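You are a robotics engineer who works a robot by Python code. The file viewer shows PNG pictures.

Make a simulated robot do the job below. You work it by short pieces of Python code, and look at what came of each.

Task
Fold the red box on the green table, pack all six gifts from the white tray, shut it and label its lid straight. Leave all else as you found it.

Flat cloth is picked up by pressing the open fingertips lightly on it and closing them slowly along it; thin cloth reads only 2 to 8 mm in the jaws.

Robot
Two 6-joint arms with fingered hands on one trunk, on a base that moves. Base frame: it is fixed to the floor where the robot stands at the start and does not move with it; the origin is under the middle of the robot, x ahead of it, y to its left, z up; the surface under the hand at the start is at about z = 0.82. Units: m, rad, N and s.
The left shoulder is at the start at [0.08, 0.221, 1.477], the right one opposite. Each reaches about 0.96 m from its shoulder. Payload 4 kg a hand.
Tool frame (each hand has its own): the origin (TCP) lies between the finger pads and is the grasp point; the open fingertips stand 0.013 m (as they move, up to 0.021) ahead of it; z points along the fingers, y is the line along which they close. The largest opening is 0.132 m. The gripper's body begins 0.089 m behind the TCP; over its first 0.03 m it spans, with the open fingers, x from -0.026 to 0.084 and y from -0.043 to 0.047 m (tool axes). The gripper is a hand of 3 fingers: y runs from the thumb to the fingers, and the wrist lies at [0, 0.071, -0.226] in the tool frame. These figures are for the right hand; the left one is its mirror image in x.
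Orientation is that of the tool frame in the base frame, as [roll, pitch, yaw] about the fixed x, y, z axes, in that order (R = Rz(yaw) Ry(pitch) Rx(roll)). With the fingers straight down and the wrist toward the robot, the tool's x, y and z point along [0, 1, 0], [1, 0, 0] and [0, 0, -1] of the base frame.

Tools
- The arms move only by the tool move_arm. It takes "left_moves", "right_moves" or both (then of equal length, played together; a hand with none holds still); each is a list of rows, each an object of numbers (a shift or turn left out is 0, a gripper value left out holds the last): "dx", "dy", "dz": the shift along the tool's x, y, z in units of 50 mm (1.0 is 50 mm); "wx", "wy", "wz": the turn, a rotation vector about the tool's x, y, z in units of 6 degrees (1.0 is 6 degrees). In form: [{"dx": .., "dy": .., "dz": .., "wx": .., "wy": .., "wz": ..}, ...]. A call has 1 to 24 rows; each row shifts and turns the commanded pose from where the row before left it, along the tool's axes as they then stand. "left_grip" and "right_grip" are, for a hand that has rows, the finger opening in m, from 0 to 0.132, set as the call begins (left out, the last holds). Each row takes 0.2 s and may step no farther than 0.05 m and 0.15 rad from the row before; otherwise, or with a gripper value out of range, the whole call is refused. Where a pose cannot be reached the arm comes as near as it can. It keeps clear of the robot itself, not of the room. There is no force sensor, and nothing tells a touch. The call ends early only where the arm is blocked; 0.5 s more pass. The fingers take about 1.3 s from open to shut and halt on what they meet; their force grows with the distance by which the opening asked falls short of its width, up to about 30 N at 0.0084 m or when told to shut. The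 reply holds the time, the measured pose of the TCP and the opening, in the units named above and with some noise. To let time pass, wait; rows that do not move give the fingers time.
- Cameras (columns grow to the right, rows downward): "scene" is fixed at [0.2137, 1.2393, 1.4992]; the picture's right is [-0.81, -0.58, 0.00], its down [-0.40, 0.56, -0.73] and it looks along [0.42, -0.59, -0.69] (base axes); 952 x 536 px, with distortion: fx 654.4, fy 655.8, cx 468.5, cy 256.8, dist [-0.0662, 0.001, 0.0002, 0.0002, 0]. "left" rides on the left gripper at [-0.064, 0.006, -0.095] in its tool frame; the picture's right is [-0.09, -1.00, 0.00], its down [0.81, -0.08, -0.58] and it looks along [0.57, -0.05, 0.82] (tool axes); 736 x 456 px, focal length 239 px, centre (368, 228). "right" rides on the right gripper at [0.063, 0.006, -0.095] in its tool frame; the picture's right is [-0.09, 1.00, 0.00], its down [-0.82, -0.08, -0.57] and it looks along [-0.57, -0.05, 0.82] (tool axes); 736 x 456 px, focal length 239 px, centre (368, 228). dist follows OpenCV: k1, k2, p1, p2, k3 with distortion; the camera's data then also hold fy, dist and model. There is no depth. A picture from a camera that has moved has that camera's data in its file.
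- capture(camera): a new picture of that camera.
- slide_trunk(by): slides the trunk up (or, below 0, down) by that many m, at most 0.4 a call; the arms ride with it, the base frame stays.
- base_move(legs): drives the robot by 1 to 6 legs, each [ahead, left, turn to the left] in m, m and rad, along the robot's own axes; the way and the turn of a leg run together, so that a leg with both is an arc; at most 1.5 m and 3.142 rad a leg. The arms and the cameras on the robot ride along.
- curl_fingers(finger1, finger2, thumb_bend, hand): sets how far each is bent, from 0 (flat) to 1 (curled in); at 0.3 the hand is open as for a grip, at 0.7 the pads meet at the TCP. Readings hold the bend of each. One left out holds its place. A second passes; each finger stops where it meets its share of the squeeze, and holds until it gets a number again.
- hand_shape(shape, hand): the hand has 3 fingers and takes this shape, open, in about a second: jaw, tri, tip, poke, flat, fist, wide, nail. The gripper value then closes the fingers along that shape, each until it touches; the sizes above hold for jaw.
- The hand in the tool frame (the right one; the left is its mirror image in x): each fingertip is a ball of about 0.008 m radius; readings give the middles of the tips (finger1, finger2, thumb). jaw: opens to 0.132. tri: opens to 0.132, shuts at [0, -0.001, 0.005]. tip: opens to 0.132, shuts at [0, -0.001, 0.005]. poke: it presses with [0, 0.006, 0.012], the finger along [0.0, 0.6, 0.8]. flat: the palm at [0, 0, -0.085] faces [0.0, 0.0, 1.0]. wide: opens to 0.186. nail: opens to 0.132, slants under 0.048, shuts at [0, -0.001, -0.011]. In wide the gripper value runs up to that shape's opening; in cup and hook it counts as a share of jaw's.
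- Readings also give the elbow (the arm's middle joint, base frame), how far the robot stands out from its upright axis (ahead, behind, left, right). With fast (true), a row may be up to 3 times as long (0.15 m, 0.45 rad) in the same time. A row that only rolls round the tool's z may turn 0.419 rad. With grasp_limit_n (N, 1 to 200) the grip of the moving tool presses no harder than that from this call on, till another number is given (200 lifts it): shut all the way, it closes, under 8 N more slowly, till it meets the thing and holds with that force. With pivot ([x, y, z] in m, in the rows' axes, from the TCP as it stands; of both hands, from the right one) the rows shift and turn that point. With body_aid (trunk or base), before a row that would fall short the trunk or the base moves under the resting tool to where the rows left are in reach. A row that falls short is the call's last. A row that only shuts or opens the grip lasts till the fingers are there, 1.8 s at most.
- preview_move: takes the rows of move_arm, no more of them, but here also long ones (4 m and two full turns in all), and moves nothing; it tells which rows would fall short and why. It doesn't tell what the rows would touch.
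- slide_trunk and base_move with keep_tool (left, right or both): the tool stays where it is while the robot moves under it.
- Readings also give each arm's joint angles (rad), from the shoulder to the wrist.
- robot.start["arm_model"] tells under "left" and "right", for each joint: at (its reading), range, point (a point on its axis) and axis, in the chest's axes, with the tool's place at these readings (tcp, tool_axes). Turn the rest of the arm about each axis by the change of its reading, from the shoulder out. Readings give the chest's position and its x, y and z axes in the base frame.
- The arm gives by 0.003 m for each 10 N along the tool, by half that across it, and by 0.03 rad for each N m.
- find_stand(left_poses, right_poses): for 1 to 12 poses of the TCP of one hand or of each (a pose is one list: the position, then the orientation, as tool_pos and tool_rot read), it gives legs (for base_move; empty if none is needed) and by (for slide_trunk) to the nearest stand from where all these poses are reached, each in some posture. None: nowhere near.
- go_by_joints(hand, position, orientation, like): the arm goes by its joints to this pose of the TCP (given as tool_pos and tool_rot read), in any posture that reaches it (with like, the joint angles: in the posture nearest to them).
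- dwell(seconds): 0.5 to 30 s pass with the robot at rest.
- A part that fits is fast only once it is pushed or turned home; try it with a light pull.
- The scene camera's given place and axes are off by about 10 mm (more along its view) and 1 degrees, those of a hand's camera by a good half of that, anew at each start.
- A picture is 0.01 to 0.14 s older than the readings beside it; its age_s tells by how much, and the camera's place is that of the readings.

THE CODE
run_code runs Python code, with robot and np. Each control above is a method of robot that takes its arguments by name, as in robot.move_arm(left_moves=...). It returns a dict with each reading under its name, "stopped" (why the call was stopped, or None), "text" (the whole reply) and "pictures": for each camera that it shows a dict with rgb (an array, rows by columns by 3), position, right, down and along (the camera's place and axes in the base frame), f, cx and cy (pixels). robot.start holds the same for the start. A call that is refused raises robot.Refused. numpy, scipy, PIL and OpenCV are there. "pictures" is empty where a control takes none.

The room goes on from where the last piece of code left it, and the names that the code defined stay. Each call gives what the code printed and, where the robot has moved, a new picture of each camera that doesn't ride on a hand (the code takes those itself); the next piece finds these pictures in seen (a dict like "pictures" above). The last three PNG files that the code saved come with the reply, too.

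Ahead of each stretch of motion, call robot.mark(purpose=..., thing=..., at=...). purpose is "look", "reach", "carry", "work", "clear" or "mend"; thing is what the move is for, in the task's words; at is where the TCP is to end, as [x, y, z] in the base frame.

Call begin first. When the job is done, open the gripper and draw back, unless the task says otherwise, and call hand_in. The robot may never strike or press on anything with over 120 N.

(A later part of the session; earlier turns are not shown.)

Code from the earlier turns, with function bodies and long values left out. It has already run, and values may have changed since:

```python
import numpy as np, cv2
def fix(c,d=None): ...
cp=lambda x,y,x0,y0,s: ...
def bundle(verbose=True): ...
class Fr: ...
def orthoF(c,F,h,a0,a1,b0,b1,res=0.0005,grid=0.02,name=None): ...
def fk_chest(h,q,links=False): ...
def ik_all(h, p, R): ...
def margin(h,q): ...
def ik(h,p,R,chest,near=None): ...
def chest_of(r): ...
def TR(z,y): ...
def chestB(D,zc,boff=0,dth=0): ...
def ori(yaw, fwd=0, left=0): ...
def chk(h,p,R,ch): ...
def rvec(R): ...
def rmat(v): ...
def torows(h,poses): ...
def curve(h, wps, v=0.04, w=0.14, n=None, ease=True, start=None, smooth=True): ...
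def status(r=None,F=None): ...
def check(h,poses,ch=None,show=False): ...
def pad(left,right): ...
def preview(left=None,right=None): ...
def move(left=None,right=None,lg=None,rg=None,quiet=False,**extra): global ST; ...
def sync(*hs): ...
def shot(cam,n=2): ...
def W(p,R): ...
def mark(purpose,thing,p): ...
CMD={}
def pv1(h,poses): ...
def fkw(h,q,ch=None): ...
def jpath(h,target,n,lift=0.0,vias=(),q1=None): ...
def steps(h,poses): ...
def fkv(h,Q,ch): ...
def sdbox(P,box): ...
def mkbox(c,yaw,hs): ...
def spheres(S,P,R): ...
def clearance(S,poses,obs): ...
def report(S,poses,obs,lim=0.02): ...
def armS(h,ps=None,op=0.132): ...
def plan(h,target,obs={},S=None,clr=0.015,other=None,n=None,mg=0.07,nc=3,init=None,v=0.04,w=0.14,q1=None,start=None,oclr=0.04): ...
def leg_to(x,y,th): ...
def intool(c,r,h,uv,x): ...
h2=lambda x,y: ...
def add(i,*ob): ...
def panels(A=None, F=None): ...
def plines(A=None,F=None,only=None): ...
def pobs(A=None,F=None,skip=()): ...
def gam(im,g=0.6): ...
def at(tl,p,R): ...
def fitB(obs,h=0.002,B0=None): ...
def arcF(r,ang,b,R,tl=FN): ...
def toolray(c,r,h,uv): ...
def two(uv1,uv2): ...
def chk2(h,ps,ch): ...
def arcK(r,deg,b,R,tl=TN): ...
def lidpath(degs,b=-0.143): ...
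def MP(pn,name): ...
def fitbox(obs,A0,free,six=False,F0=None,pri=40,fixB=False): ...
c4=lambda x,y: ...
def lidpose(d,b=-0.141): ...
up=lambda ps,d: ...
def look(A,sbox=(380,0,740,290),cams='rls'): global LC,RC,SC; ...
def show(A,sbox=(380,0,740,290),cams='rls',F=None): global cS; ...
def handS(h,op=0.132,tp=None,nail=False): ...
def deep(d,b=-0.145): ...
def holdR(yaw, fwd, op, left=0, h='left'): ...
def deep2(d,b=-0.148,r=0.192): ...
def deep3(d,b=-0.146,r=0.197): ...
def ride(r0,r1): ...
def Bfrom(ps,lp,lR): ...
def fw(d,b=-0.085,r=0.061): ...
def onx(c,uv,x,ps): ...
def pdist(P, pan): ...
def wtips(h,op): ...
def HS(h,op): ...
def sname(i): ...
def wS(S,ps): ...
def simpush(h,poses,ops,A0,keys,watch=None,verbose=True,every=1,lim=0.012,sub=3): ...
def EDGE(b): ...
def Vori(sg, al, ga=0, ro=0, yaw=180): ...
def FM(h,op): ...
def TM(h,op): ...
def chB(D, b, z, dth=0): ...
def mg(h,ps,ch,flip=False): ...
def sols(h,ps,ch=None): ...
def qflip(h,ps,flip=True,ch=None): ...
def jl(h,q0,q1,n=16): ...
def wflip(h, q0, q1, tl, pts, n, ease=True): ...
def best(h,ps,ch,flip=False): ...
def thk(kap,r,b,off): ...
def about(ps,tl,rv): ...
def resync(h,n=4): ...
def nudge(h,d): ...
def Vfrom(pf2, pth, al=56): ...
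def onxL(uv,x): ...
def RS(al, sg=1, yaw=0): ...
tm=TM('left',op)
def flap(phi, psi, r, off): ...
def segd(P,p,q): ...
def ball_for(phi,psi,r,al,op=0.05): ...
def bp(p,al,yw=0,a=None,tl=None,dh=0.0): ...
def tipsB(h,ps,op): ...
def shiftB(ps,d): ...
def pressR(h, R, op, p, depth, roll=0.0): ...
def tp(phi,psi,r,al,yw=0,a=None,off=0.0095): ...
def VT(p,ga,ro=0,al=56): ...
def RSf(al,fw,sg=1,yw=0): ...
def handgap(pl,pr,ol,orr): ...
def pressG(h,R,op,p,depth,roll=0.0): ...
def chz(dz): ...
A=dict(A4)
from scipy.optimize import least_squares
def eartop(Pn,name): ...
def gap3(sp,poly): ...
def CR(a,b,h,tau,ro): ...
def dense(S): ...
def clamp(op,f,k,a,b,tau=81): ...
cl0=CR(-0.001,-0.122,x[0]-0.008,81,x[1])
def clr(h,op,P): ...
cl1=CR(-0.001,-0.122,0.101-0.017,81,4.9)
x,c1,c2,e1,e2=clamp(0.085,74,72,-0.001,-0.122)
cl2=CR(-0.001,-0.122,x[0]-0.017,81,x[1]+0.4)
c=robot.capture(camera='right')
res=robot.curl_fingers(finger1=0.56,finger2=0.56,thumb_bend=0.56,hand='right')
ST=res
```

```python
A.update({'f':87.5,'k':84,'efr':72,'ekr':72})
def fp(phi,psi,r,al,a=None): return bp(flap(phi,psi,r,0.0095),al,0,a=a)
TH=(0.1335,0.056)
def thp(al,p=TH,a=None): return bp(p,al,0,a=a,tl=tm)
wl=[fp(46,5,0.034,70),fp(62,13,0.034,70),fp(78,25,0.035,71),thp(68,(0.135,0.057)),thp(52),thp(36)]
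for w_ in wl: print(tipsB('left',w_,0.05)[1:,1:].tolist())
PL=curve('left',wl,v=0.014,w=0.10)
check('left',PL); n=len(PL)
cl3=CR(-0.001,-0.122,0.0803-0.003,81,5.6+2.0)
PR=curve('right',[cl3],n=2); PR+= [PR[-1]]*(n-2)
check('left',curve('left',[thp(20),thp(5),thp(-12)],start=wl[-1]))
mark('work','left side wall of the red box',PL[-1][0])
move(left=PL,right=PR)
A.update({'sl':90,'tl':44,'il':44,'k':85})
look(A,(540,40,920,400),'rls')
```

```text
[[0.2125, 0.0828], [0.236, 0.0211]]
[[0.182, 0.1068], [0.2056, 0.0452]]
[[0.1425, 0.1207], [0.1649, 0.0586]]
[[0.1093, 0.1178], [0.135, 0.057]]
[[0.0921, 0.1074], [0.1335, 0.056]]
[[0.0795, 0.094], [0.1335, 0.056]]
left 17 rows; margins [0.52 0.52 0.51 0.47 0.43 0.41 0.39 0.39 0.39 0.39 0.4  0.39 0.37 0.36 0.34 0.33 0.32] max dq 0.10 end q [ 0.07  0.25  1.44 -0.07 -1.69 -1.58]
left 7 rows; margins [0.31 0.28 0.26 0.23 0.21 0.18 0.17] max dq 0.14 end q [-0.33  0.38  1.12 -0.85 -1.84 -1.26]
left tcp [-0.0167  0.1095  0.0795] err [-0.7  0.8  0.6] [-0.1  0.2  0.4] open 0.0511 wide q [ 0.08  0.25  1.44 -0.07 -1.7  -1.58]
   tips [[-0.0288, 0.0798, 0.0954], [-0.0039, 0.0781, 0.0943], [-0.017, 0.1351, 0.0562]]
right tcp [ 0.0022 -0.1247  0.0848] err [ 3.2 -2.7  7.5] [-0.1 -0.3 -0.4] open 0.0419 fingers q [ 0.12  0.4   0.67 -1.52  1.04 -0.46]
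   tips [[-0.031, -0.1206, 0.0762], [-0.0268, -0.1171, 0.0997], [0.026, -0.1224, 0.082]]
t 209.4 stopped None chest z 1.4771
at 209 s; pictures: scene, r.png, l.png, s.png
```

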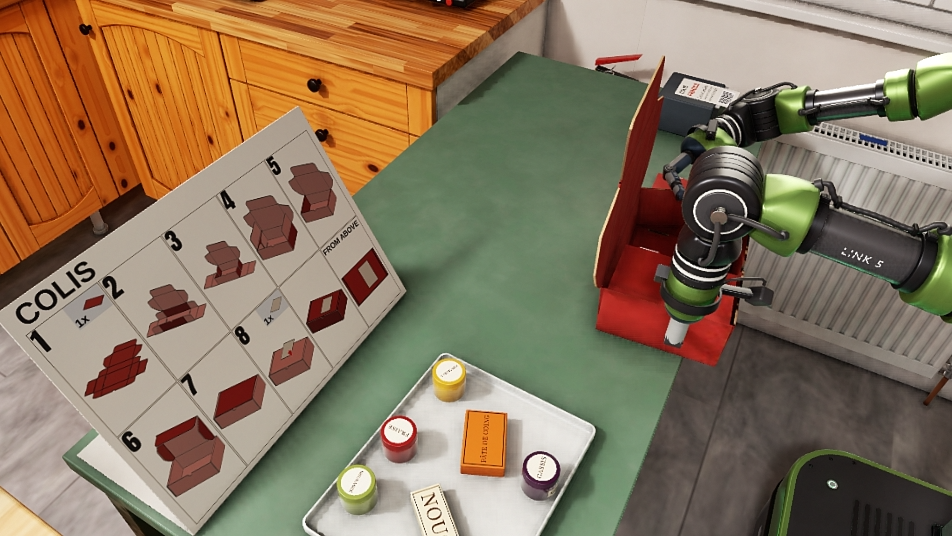

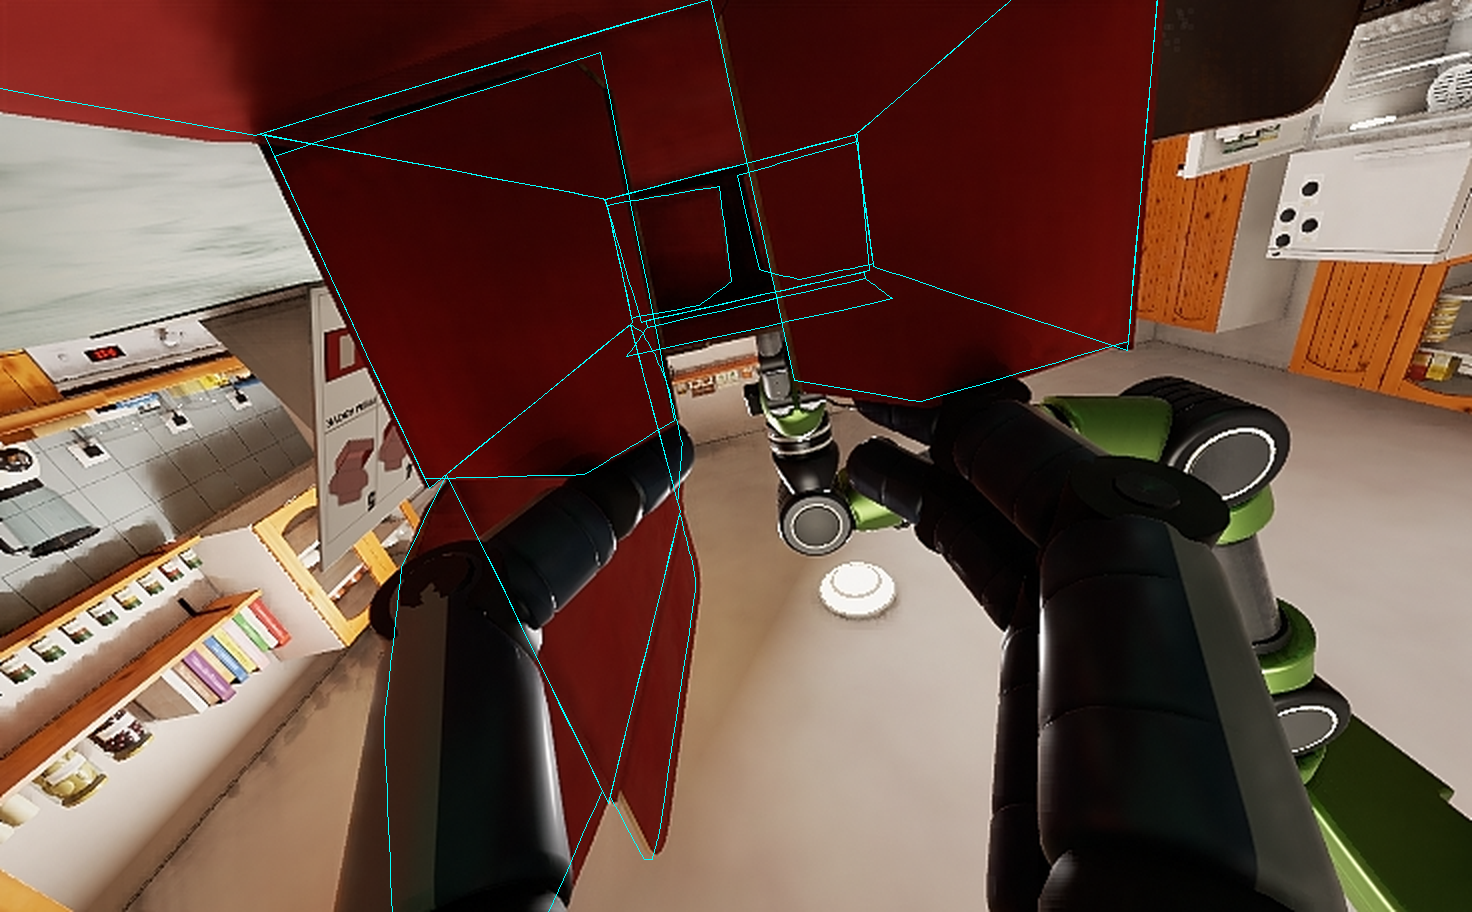

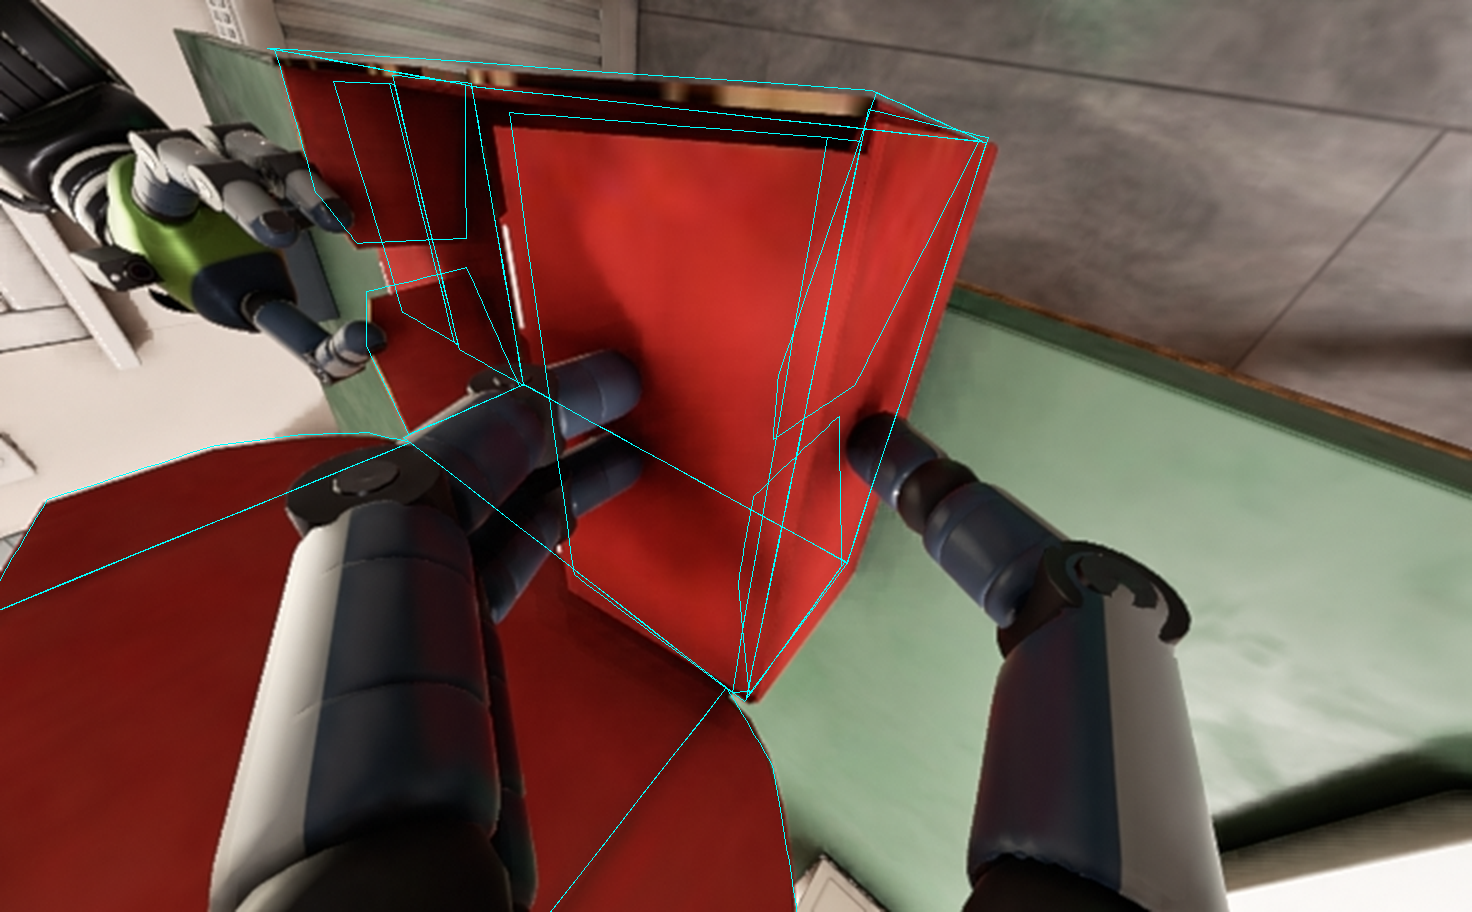

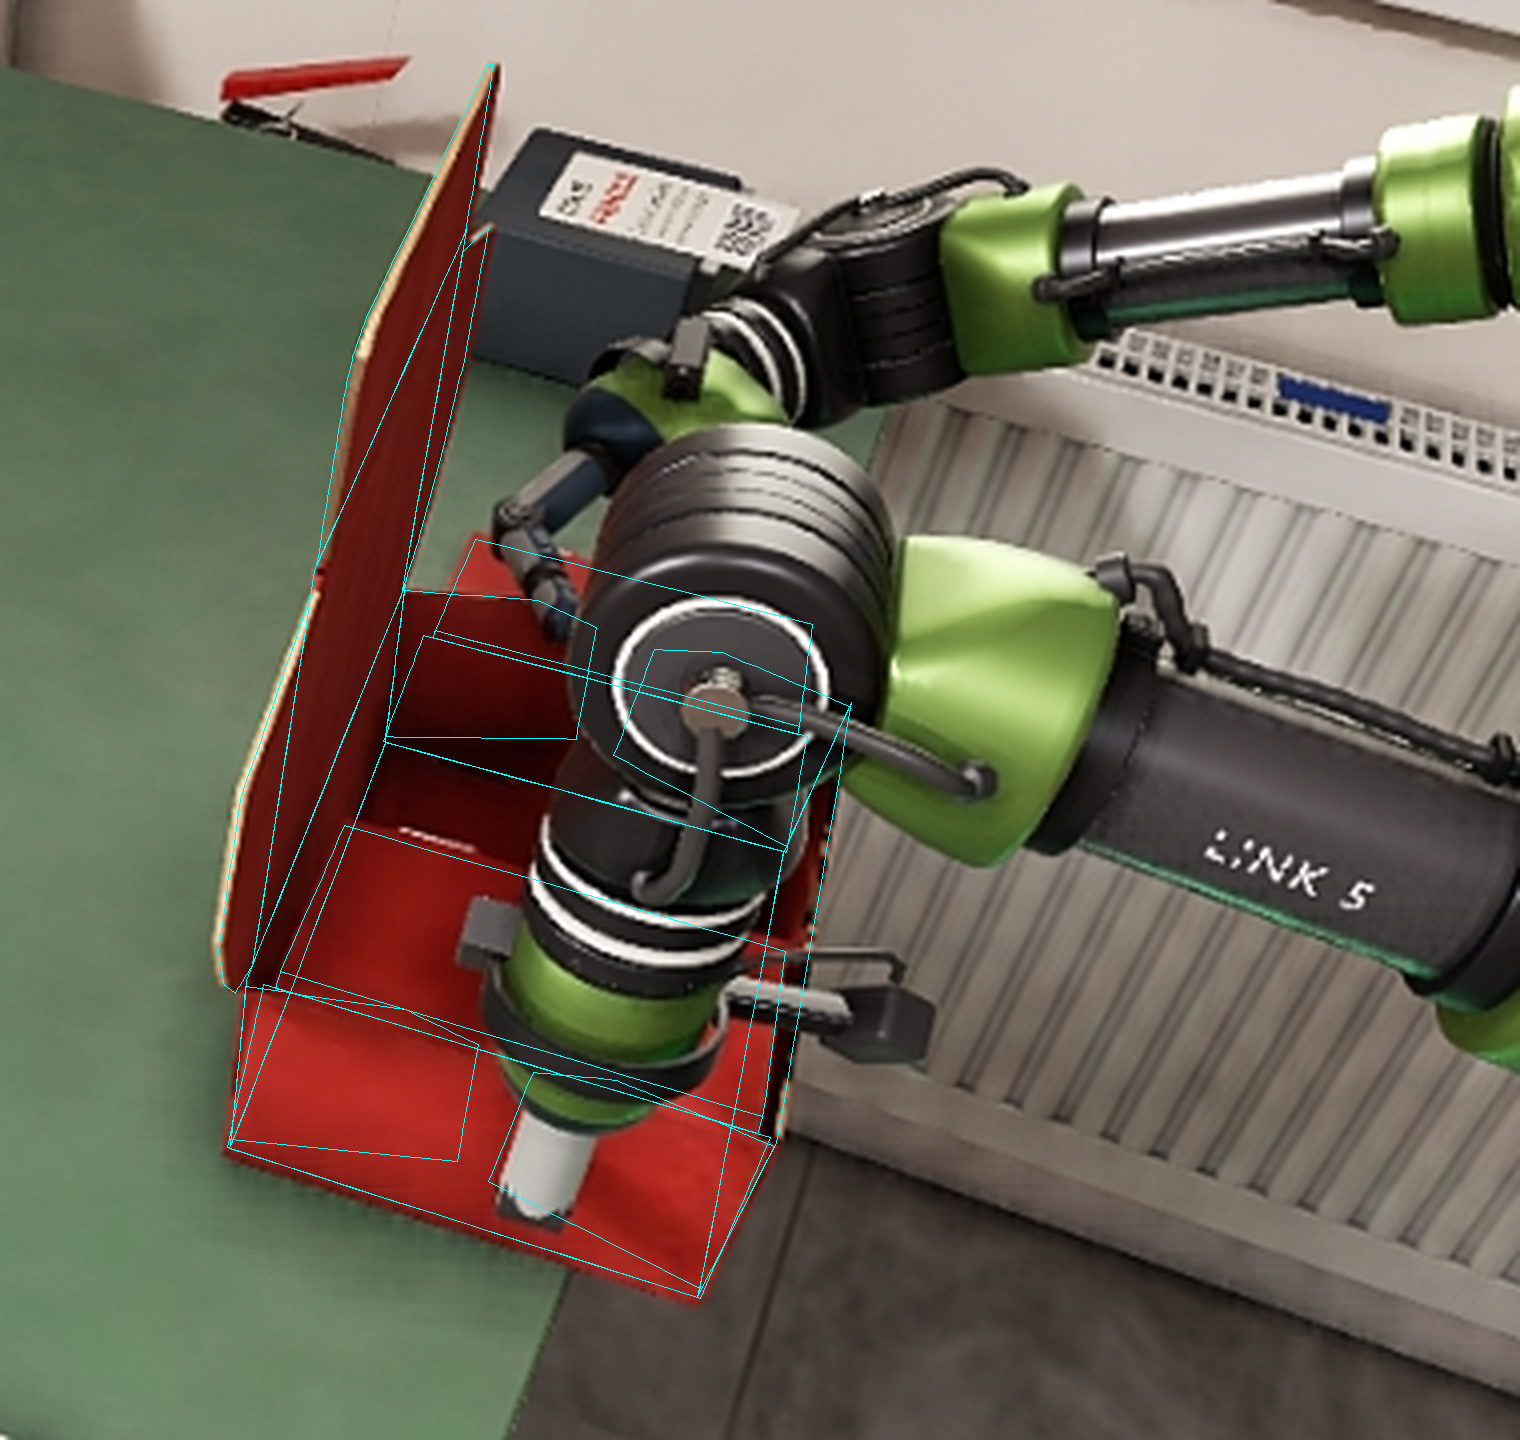

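```python
def psi_of(p):
    f=lambda v:flap(90,v[0],v[1],0.0095)-p
    return np.round(least_squares(f,[120,0.05],x_scale=[10,0.01]).x,3)
wl=[thp(20,(0.1335,0.055)),thp(6,(0.1335,0.052)),thp(-6,(0.1335,0.047))]
for w_ in wl:
    t=tipsB('left',w_,0.05); print(t[1:,1:].tolist(),psi_of(t[1,1:]))
PL=curve('left',wl,v=0.012,w=0.09)
check('left',PL)
print([int(1000*handgap(l,CMD['right'],0.05,0.04)) for l in PL])
mark('work','left inner wall of the red box',PL[-1][0])
move(left=PL)
A.update({'sl':90,'tl':68,'il':68})
look(A,(540,40,920,400),'rls')
```

```text
[[0.0711, 0.0766], [0.1335, 0.055]] [109.536   0.049]
[[0.0678, 0.0579], [0.1335, 0.052]] [125.525   0.057]
[[0.068, 0.0391], [0.1335, 0.047]] [138.409   0.067]
left 10 rows; margins [0.31 0.3  0.28 0.27 0.26 0.25 0.24 0.22 0.22 0.21] max dq 0.08 end q [-0.28  0.35  1.17 -0.76 -1.8  -1.29]
[177, 174, 170, 166, 162, 158, 153, 148, 143, 141]
left tcp [-0.0167  0.0996  0.0493] err [-0.7 -0.1  1.8] [-0.  -0.   0.3] open 0.0493 wide q [-0.28  0.35  1.19 -0.76 -1.8  -1.29]
   tips [[-0.0289, 0.0694, 0.0415], [-0.0046, 0.0697, 0.0411], [-0.017, 0.1352, 0.0489]]
right tcp [ 0.002  -0.125   0.0843] err [ 3. -3.  7.] [-0.1 -0.3 -0.4] open 0.041 fingers q [ 0.12  0.4   0.67 -1.52  1.04 -0.46]
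   tips [[-0.0307, -0.1214, 0.0755], [-0.027, -0.1174, 0.0992], [0.0259, -0.1227, 0.0815]]
t 212.0 stopped None chest z 1.4771
at 212 s; pictures: scene, r.png, l.png, s.png
```

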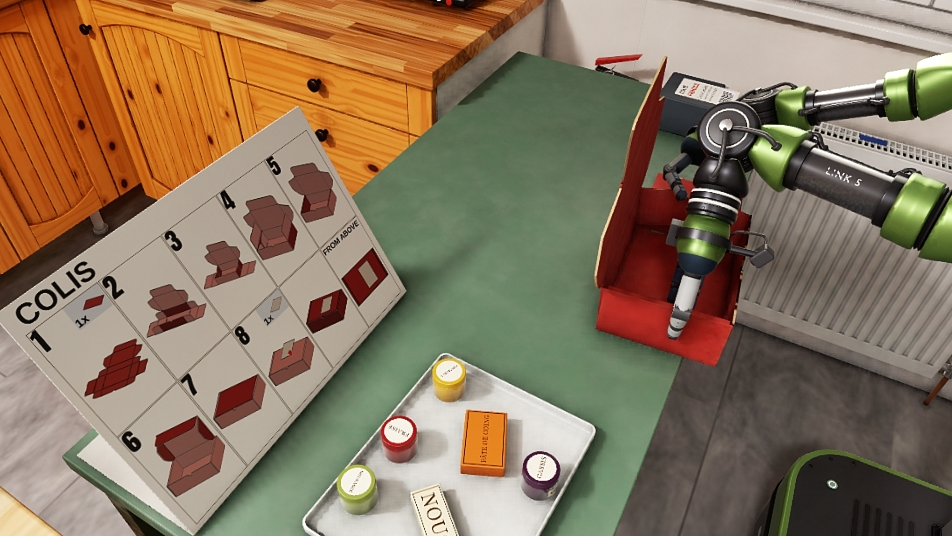

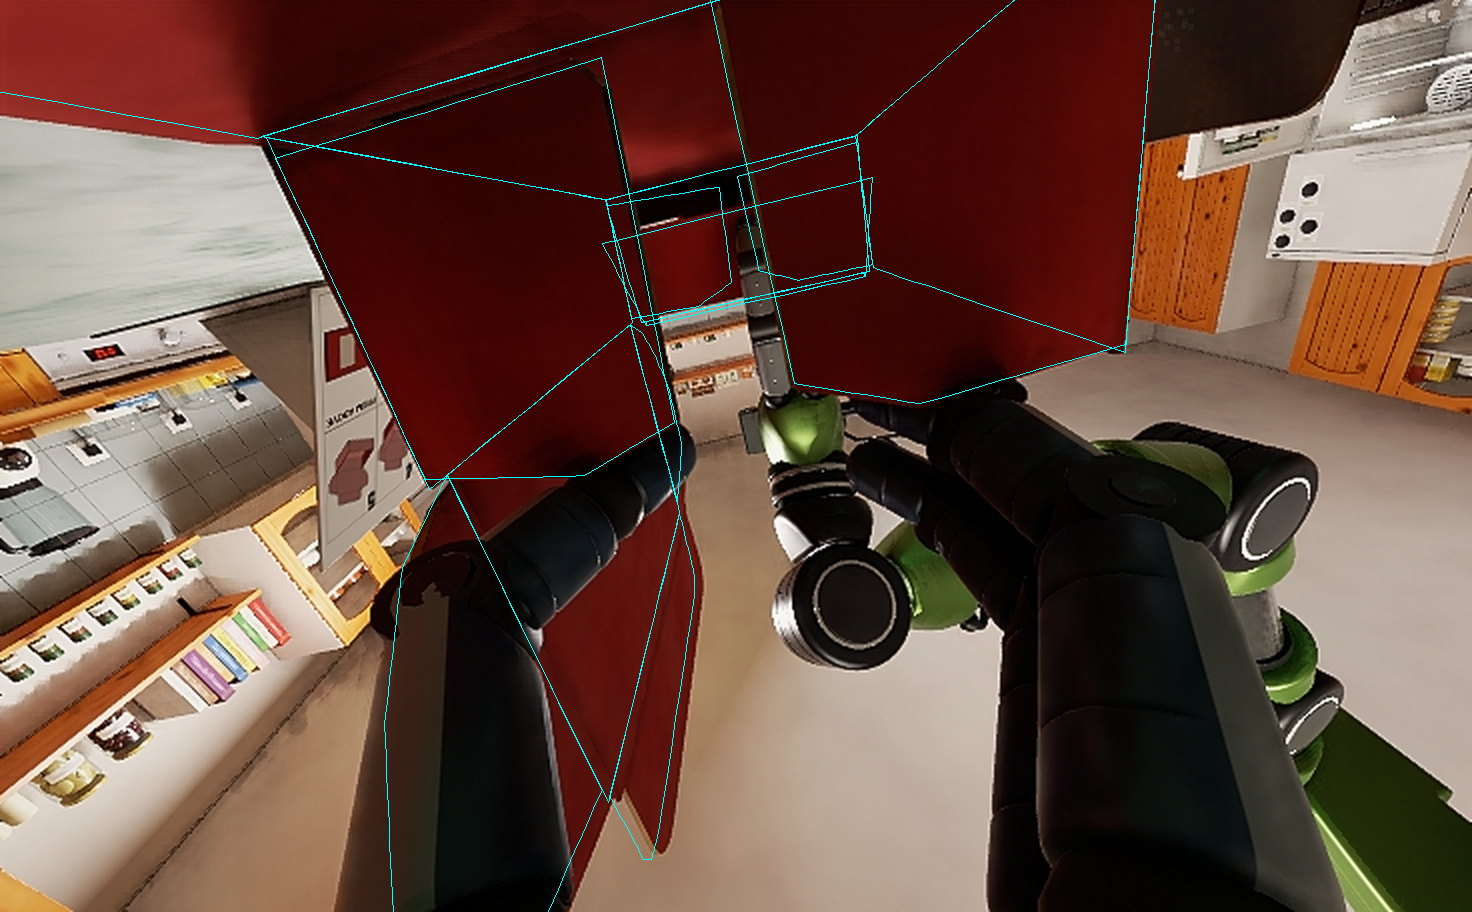

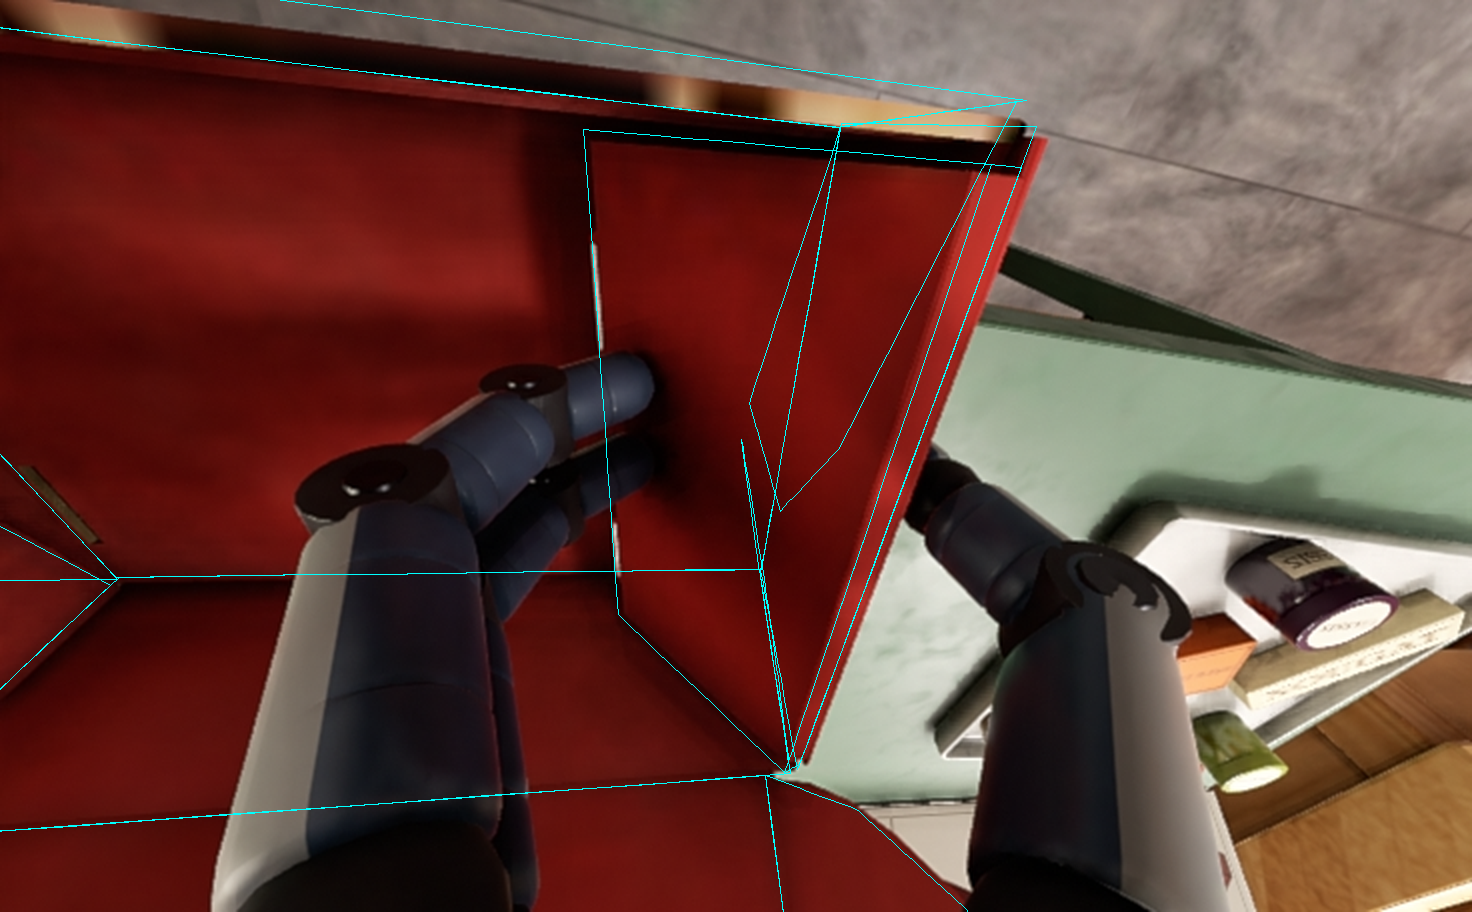

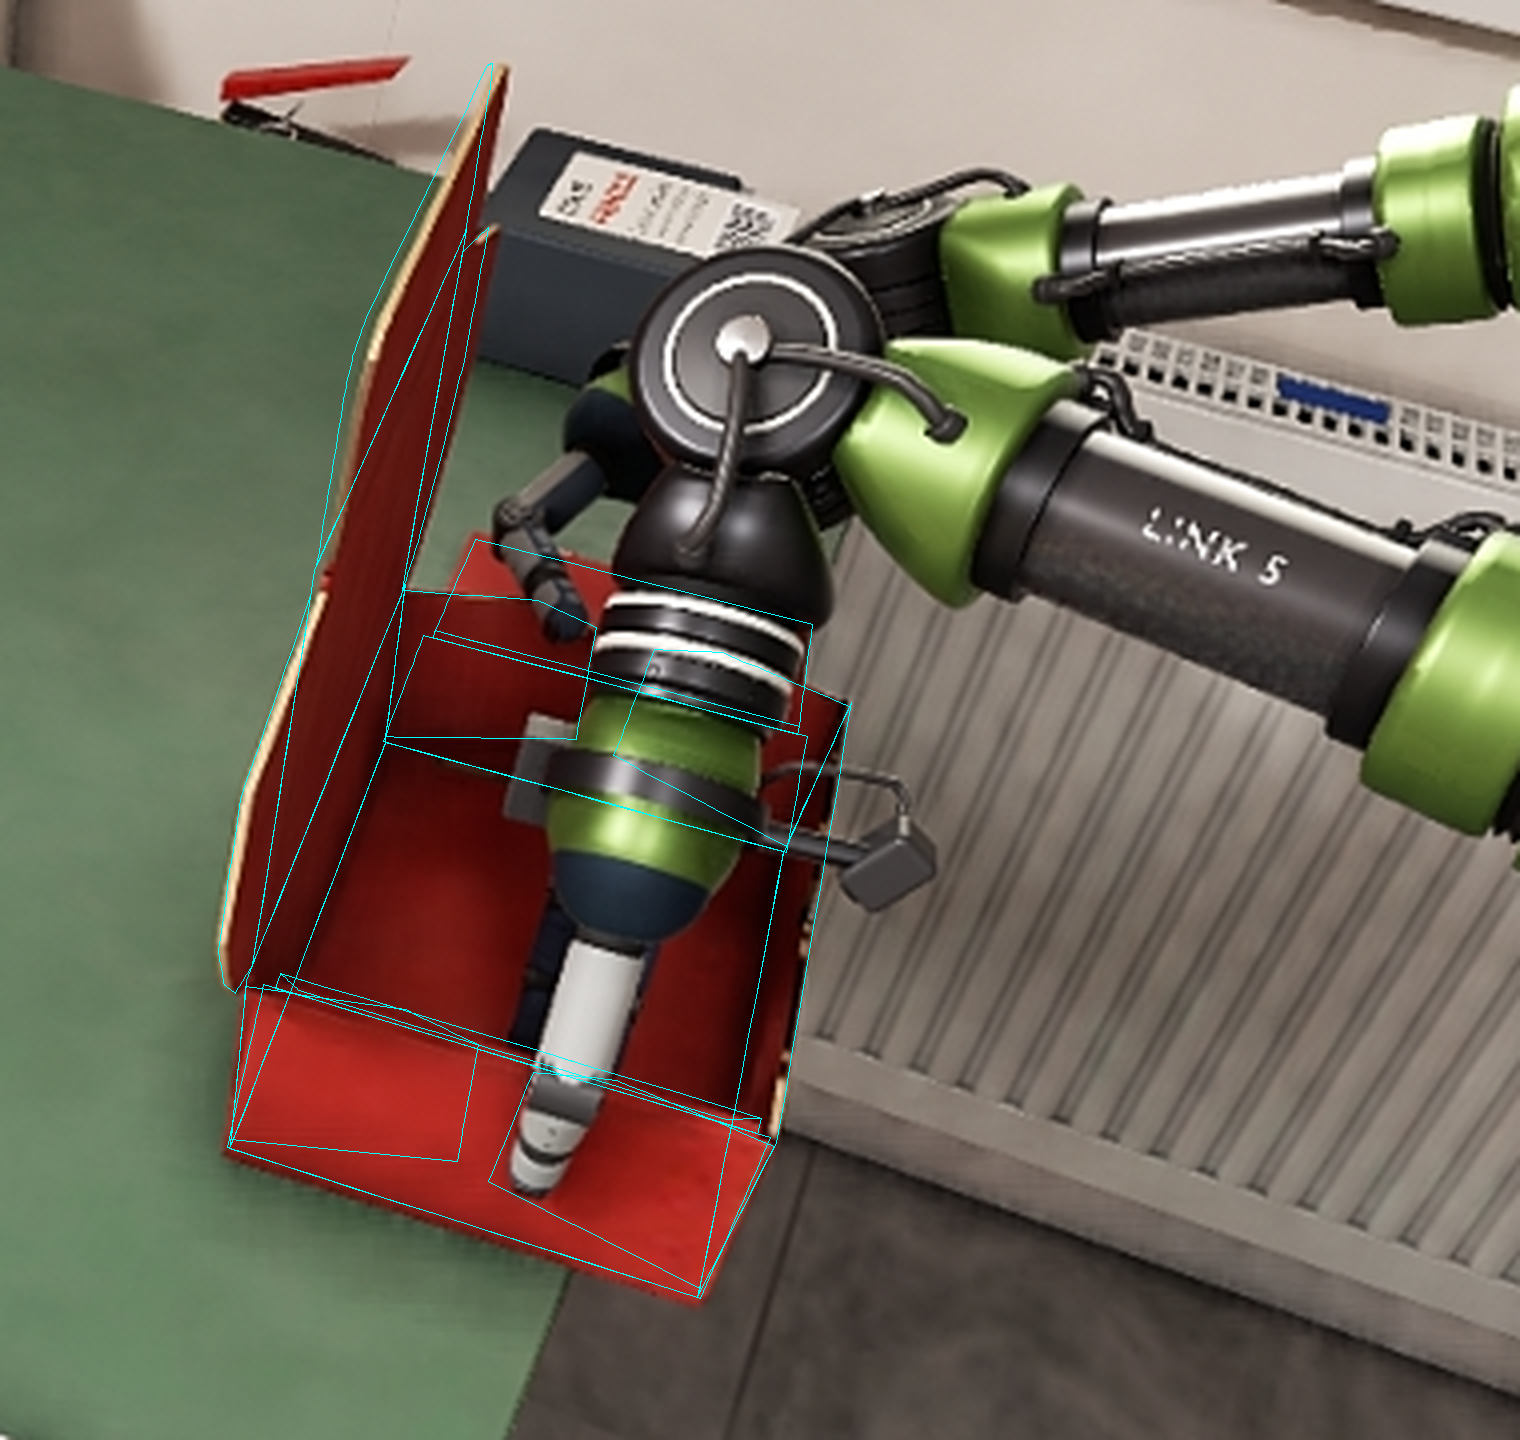

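```python
def curl(h,f1=None,f2=None,th=None):
    global ST
    kw={}
    if f1 is not None: kw['finger1']=f1
    if f2 is not None: kw['finger2']=f2
    if th is not None: kw['thumb_bend']=th
    res=robot.curl_fingers(hand=h,**kw); ST=res
    print(h,'bend',res[h+'_bend'],'tips',res[h+'_fingertips'],'stopped',res['stopped'])
    ex=[l for l in res['text'].split('\n') if not any(l.startswith(s) for s in ('clock','left_','right_','trunk','robot x','stands','chest'))]
    if ex: print(ex)
    return res
mark('work','left inner wall of the red box',CMD['left'][0])
res=curl('left',0.84,0.84); status()
A.update({'tl':85,'il':85})
look(A,(540,40,920,400),'rl')
```

```text
left bend [0.76, 0.63, 0.53] tips [[-0.0125, -0.0007, -0.0062], [0.0124, 0.0181, 0.0073], [-0.0004, -0.0368, 0.0042]] stopped None
left tcp [-0.0169  0.0988  0.0493] err [-0.9 -1.   1.8] [-0.1 -0.   0.3] open 0.0238 fingers q [-0.29  0.35  1.18 -0.76 -1.8  -1.28]
   tips [[-0.0294, 0.0988, 0.0555], [-0.0044, 0.0816, 0.0402], [-0.0175, 0.1358, 0.0489]]
right tcp [ 0.0025 -0.1258  0.0841] err [ 3.5 -3.8  6.8] [-0.1 -0.2 -0.4] open 0.041 fingers q [ 0.12  0.4   0.67 -1.52  1.04 -0.46]
   tips [[-0.0303, -0.1222, 0.0754], [-0.0265, -0.1182, 0.0991], [0.0263, -0.1235, 0.0812]]
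t 212.9 stopped None chest z 1.4768
at 213 s; pictures: scene, r.png, l.png
```

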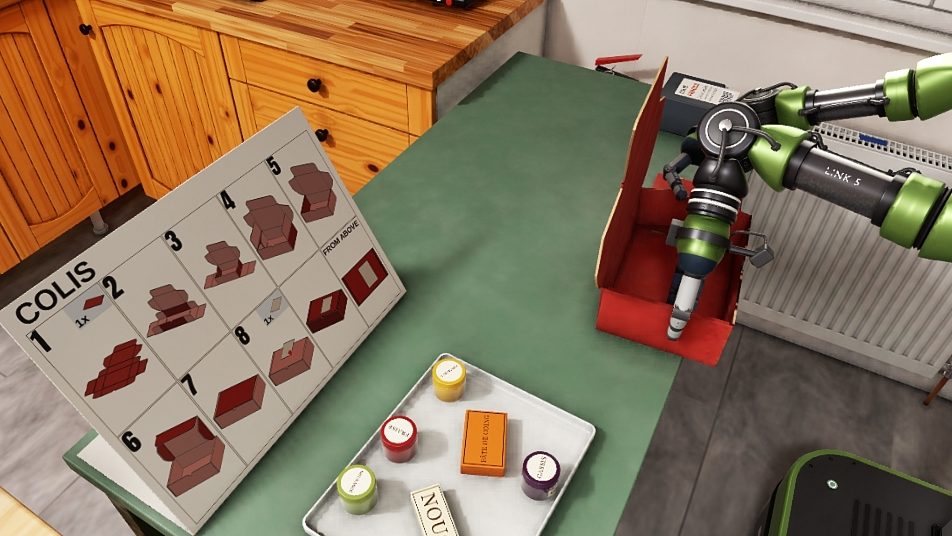

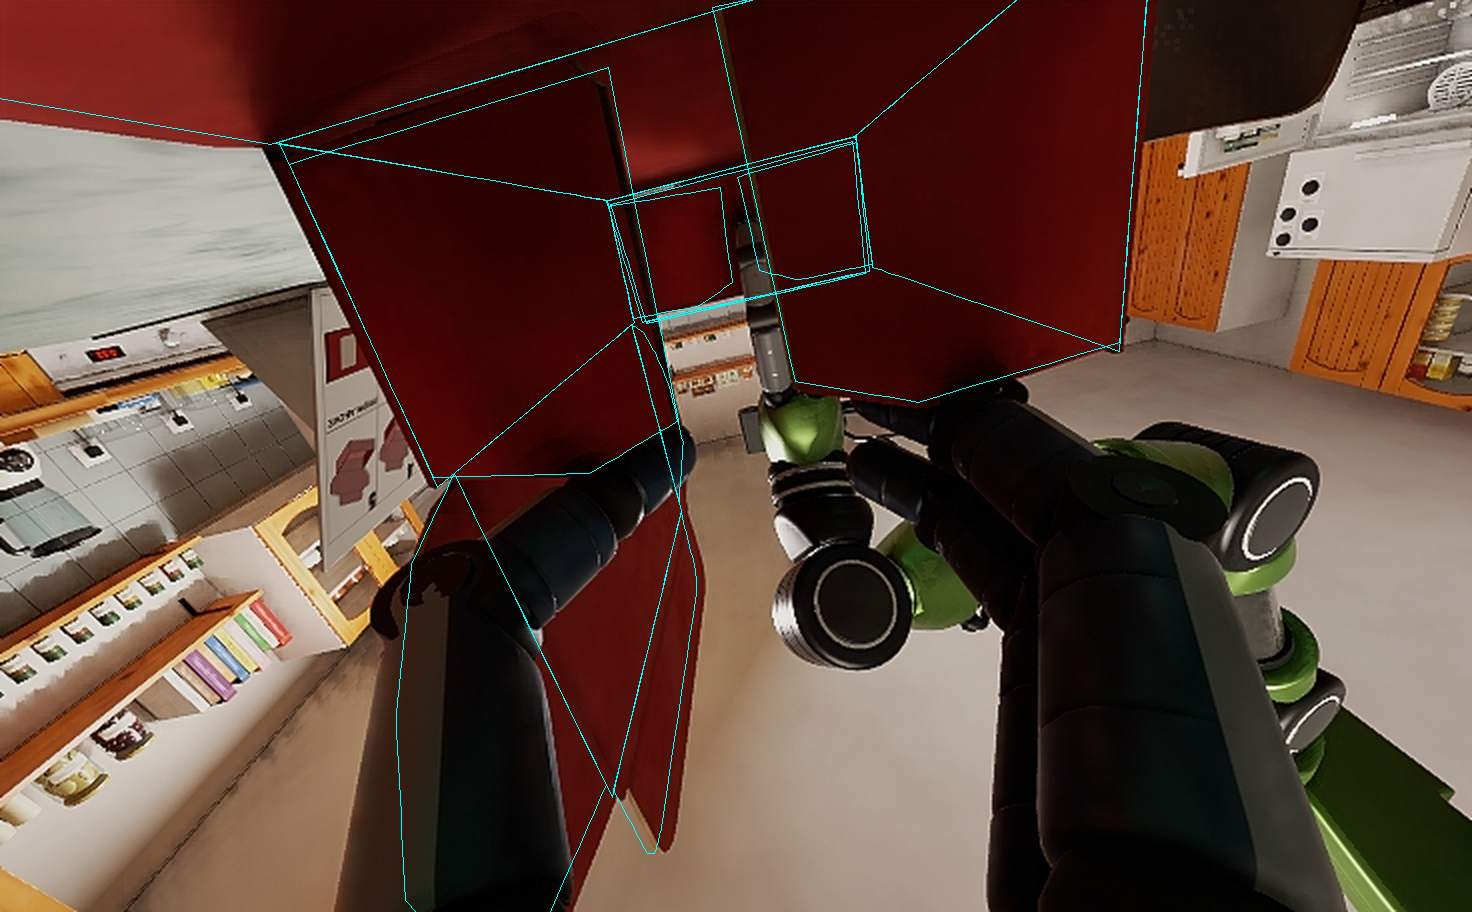

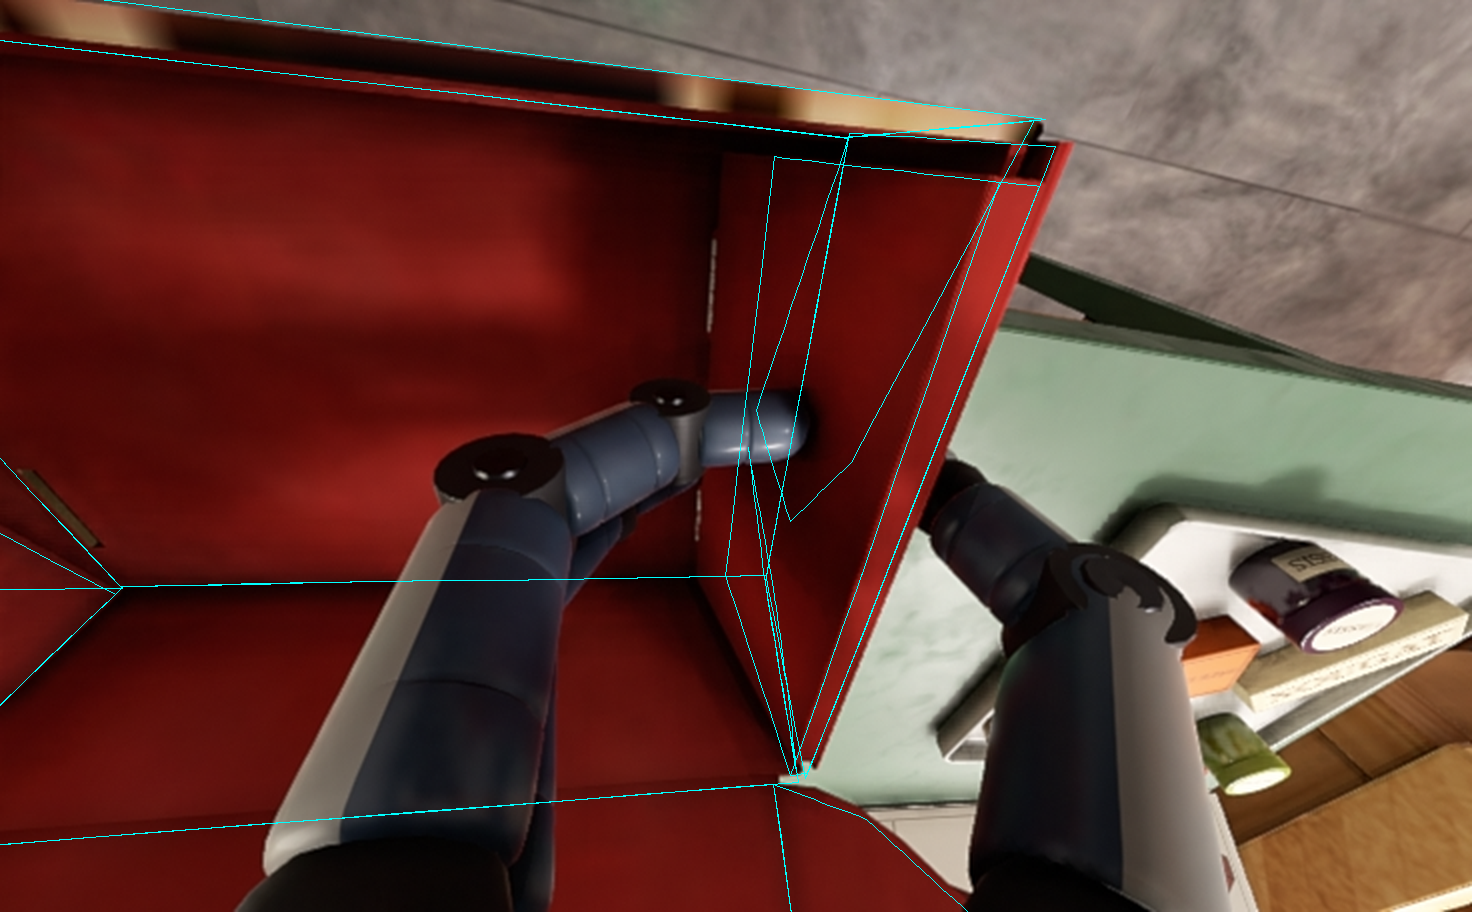

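```python
PL=curve('left',[thp(-13,(0.1335,0.036))],n=4)
check('left',PL)
move(left=PL,quiet=True); status()
res=curl('left',0.86,0.86); status()
A.update({'tl':89,'il':89})
look(A,(540,40,920,400),'rl')
```

```text
left 4 rows; margins [0.21 0.21 0.21 0.22] max dq 0.06 end q [-0.33  0.4   1.02 -0.85 -1.79 -1.2 ]
left tcp [-0.015   0.0979  0.0371] err [ 1.  -2.   4.7] [0.7 0.1 0.6] open 0.022 fingers q [-0.34  0.41  1.01 -0.86 -1.81 -1.2 ]
   tips [[-0.0268, 0.1025, 0.0517], [-0.0025, 0.0822, 0.0257], [-0.0149, 0.1365, 0.0411]]
right tcp [ 0.0005 -0.1259  0.0839] err [ 1.5 -3.9  6.6] [ 0.1 -0.2 -0.4] open 0.0418 fingers q [ 0.12  0.4   0.67 -1.52  1.04 -0.46]
   tips [[-0.0323, -0.1223, 0.0752], [-0.0285, -0.1184, 0.0989], [0.0244, -0.1235, 0.081]]
t 214.6 stopped None chest z 1.477
left bend [0.85, 0.81, 0.51] tips [[-0.0127, -0.0133, -0.0181], [0.0121, -0.0091, -0.0097], [-0.0004, -0.0413, 0.0051]] stopped None
left tcp [-0.0154  0.0988  0.0341] err [ 0.6 -1.1  1.7] [0.3 0.3 0.1] open 0.0231 fingers q [-0.34  0.4   1.02 -0.85 -1.8  -1.2 ]
   tips [[-0.028, 0.1076, 0.0549], [-0.0032, 0.1055, 0.0456], [-0.0158, 0.1402, 0.0387]]
right tcp [ 0.0023 -0.1242  0.0843] err [ 3.3 -2.2  7. ] [ 0.1 -0.2 -0.4] open 0.0429 fingers q [ 0.12  0.4   0.67 -1.52  1.04 -0.46]
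   tips [[-0.031, -0.1212, 0.0757], [-0.0267, -0.1167, 0.0993], [0.0263, -0.1208, 0.0812]]
t 216.0 stopped None chest z 1.477
at 216 s; pictures: scene, r.png, l.png
```

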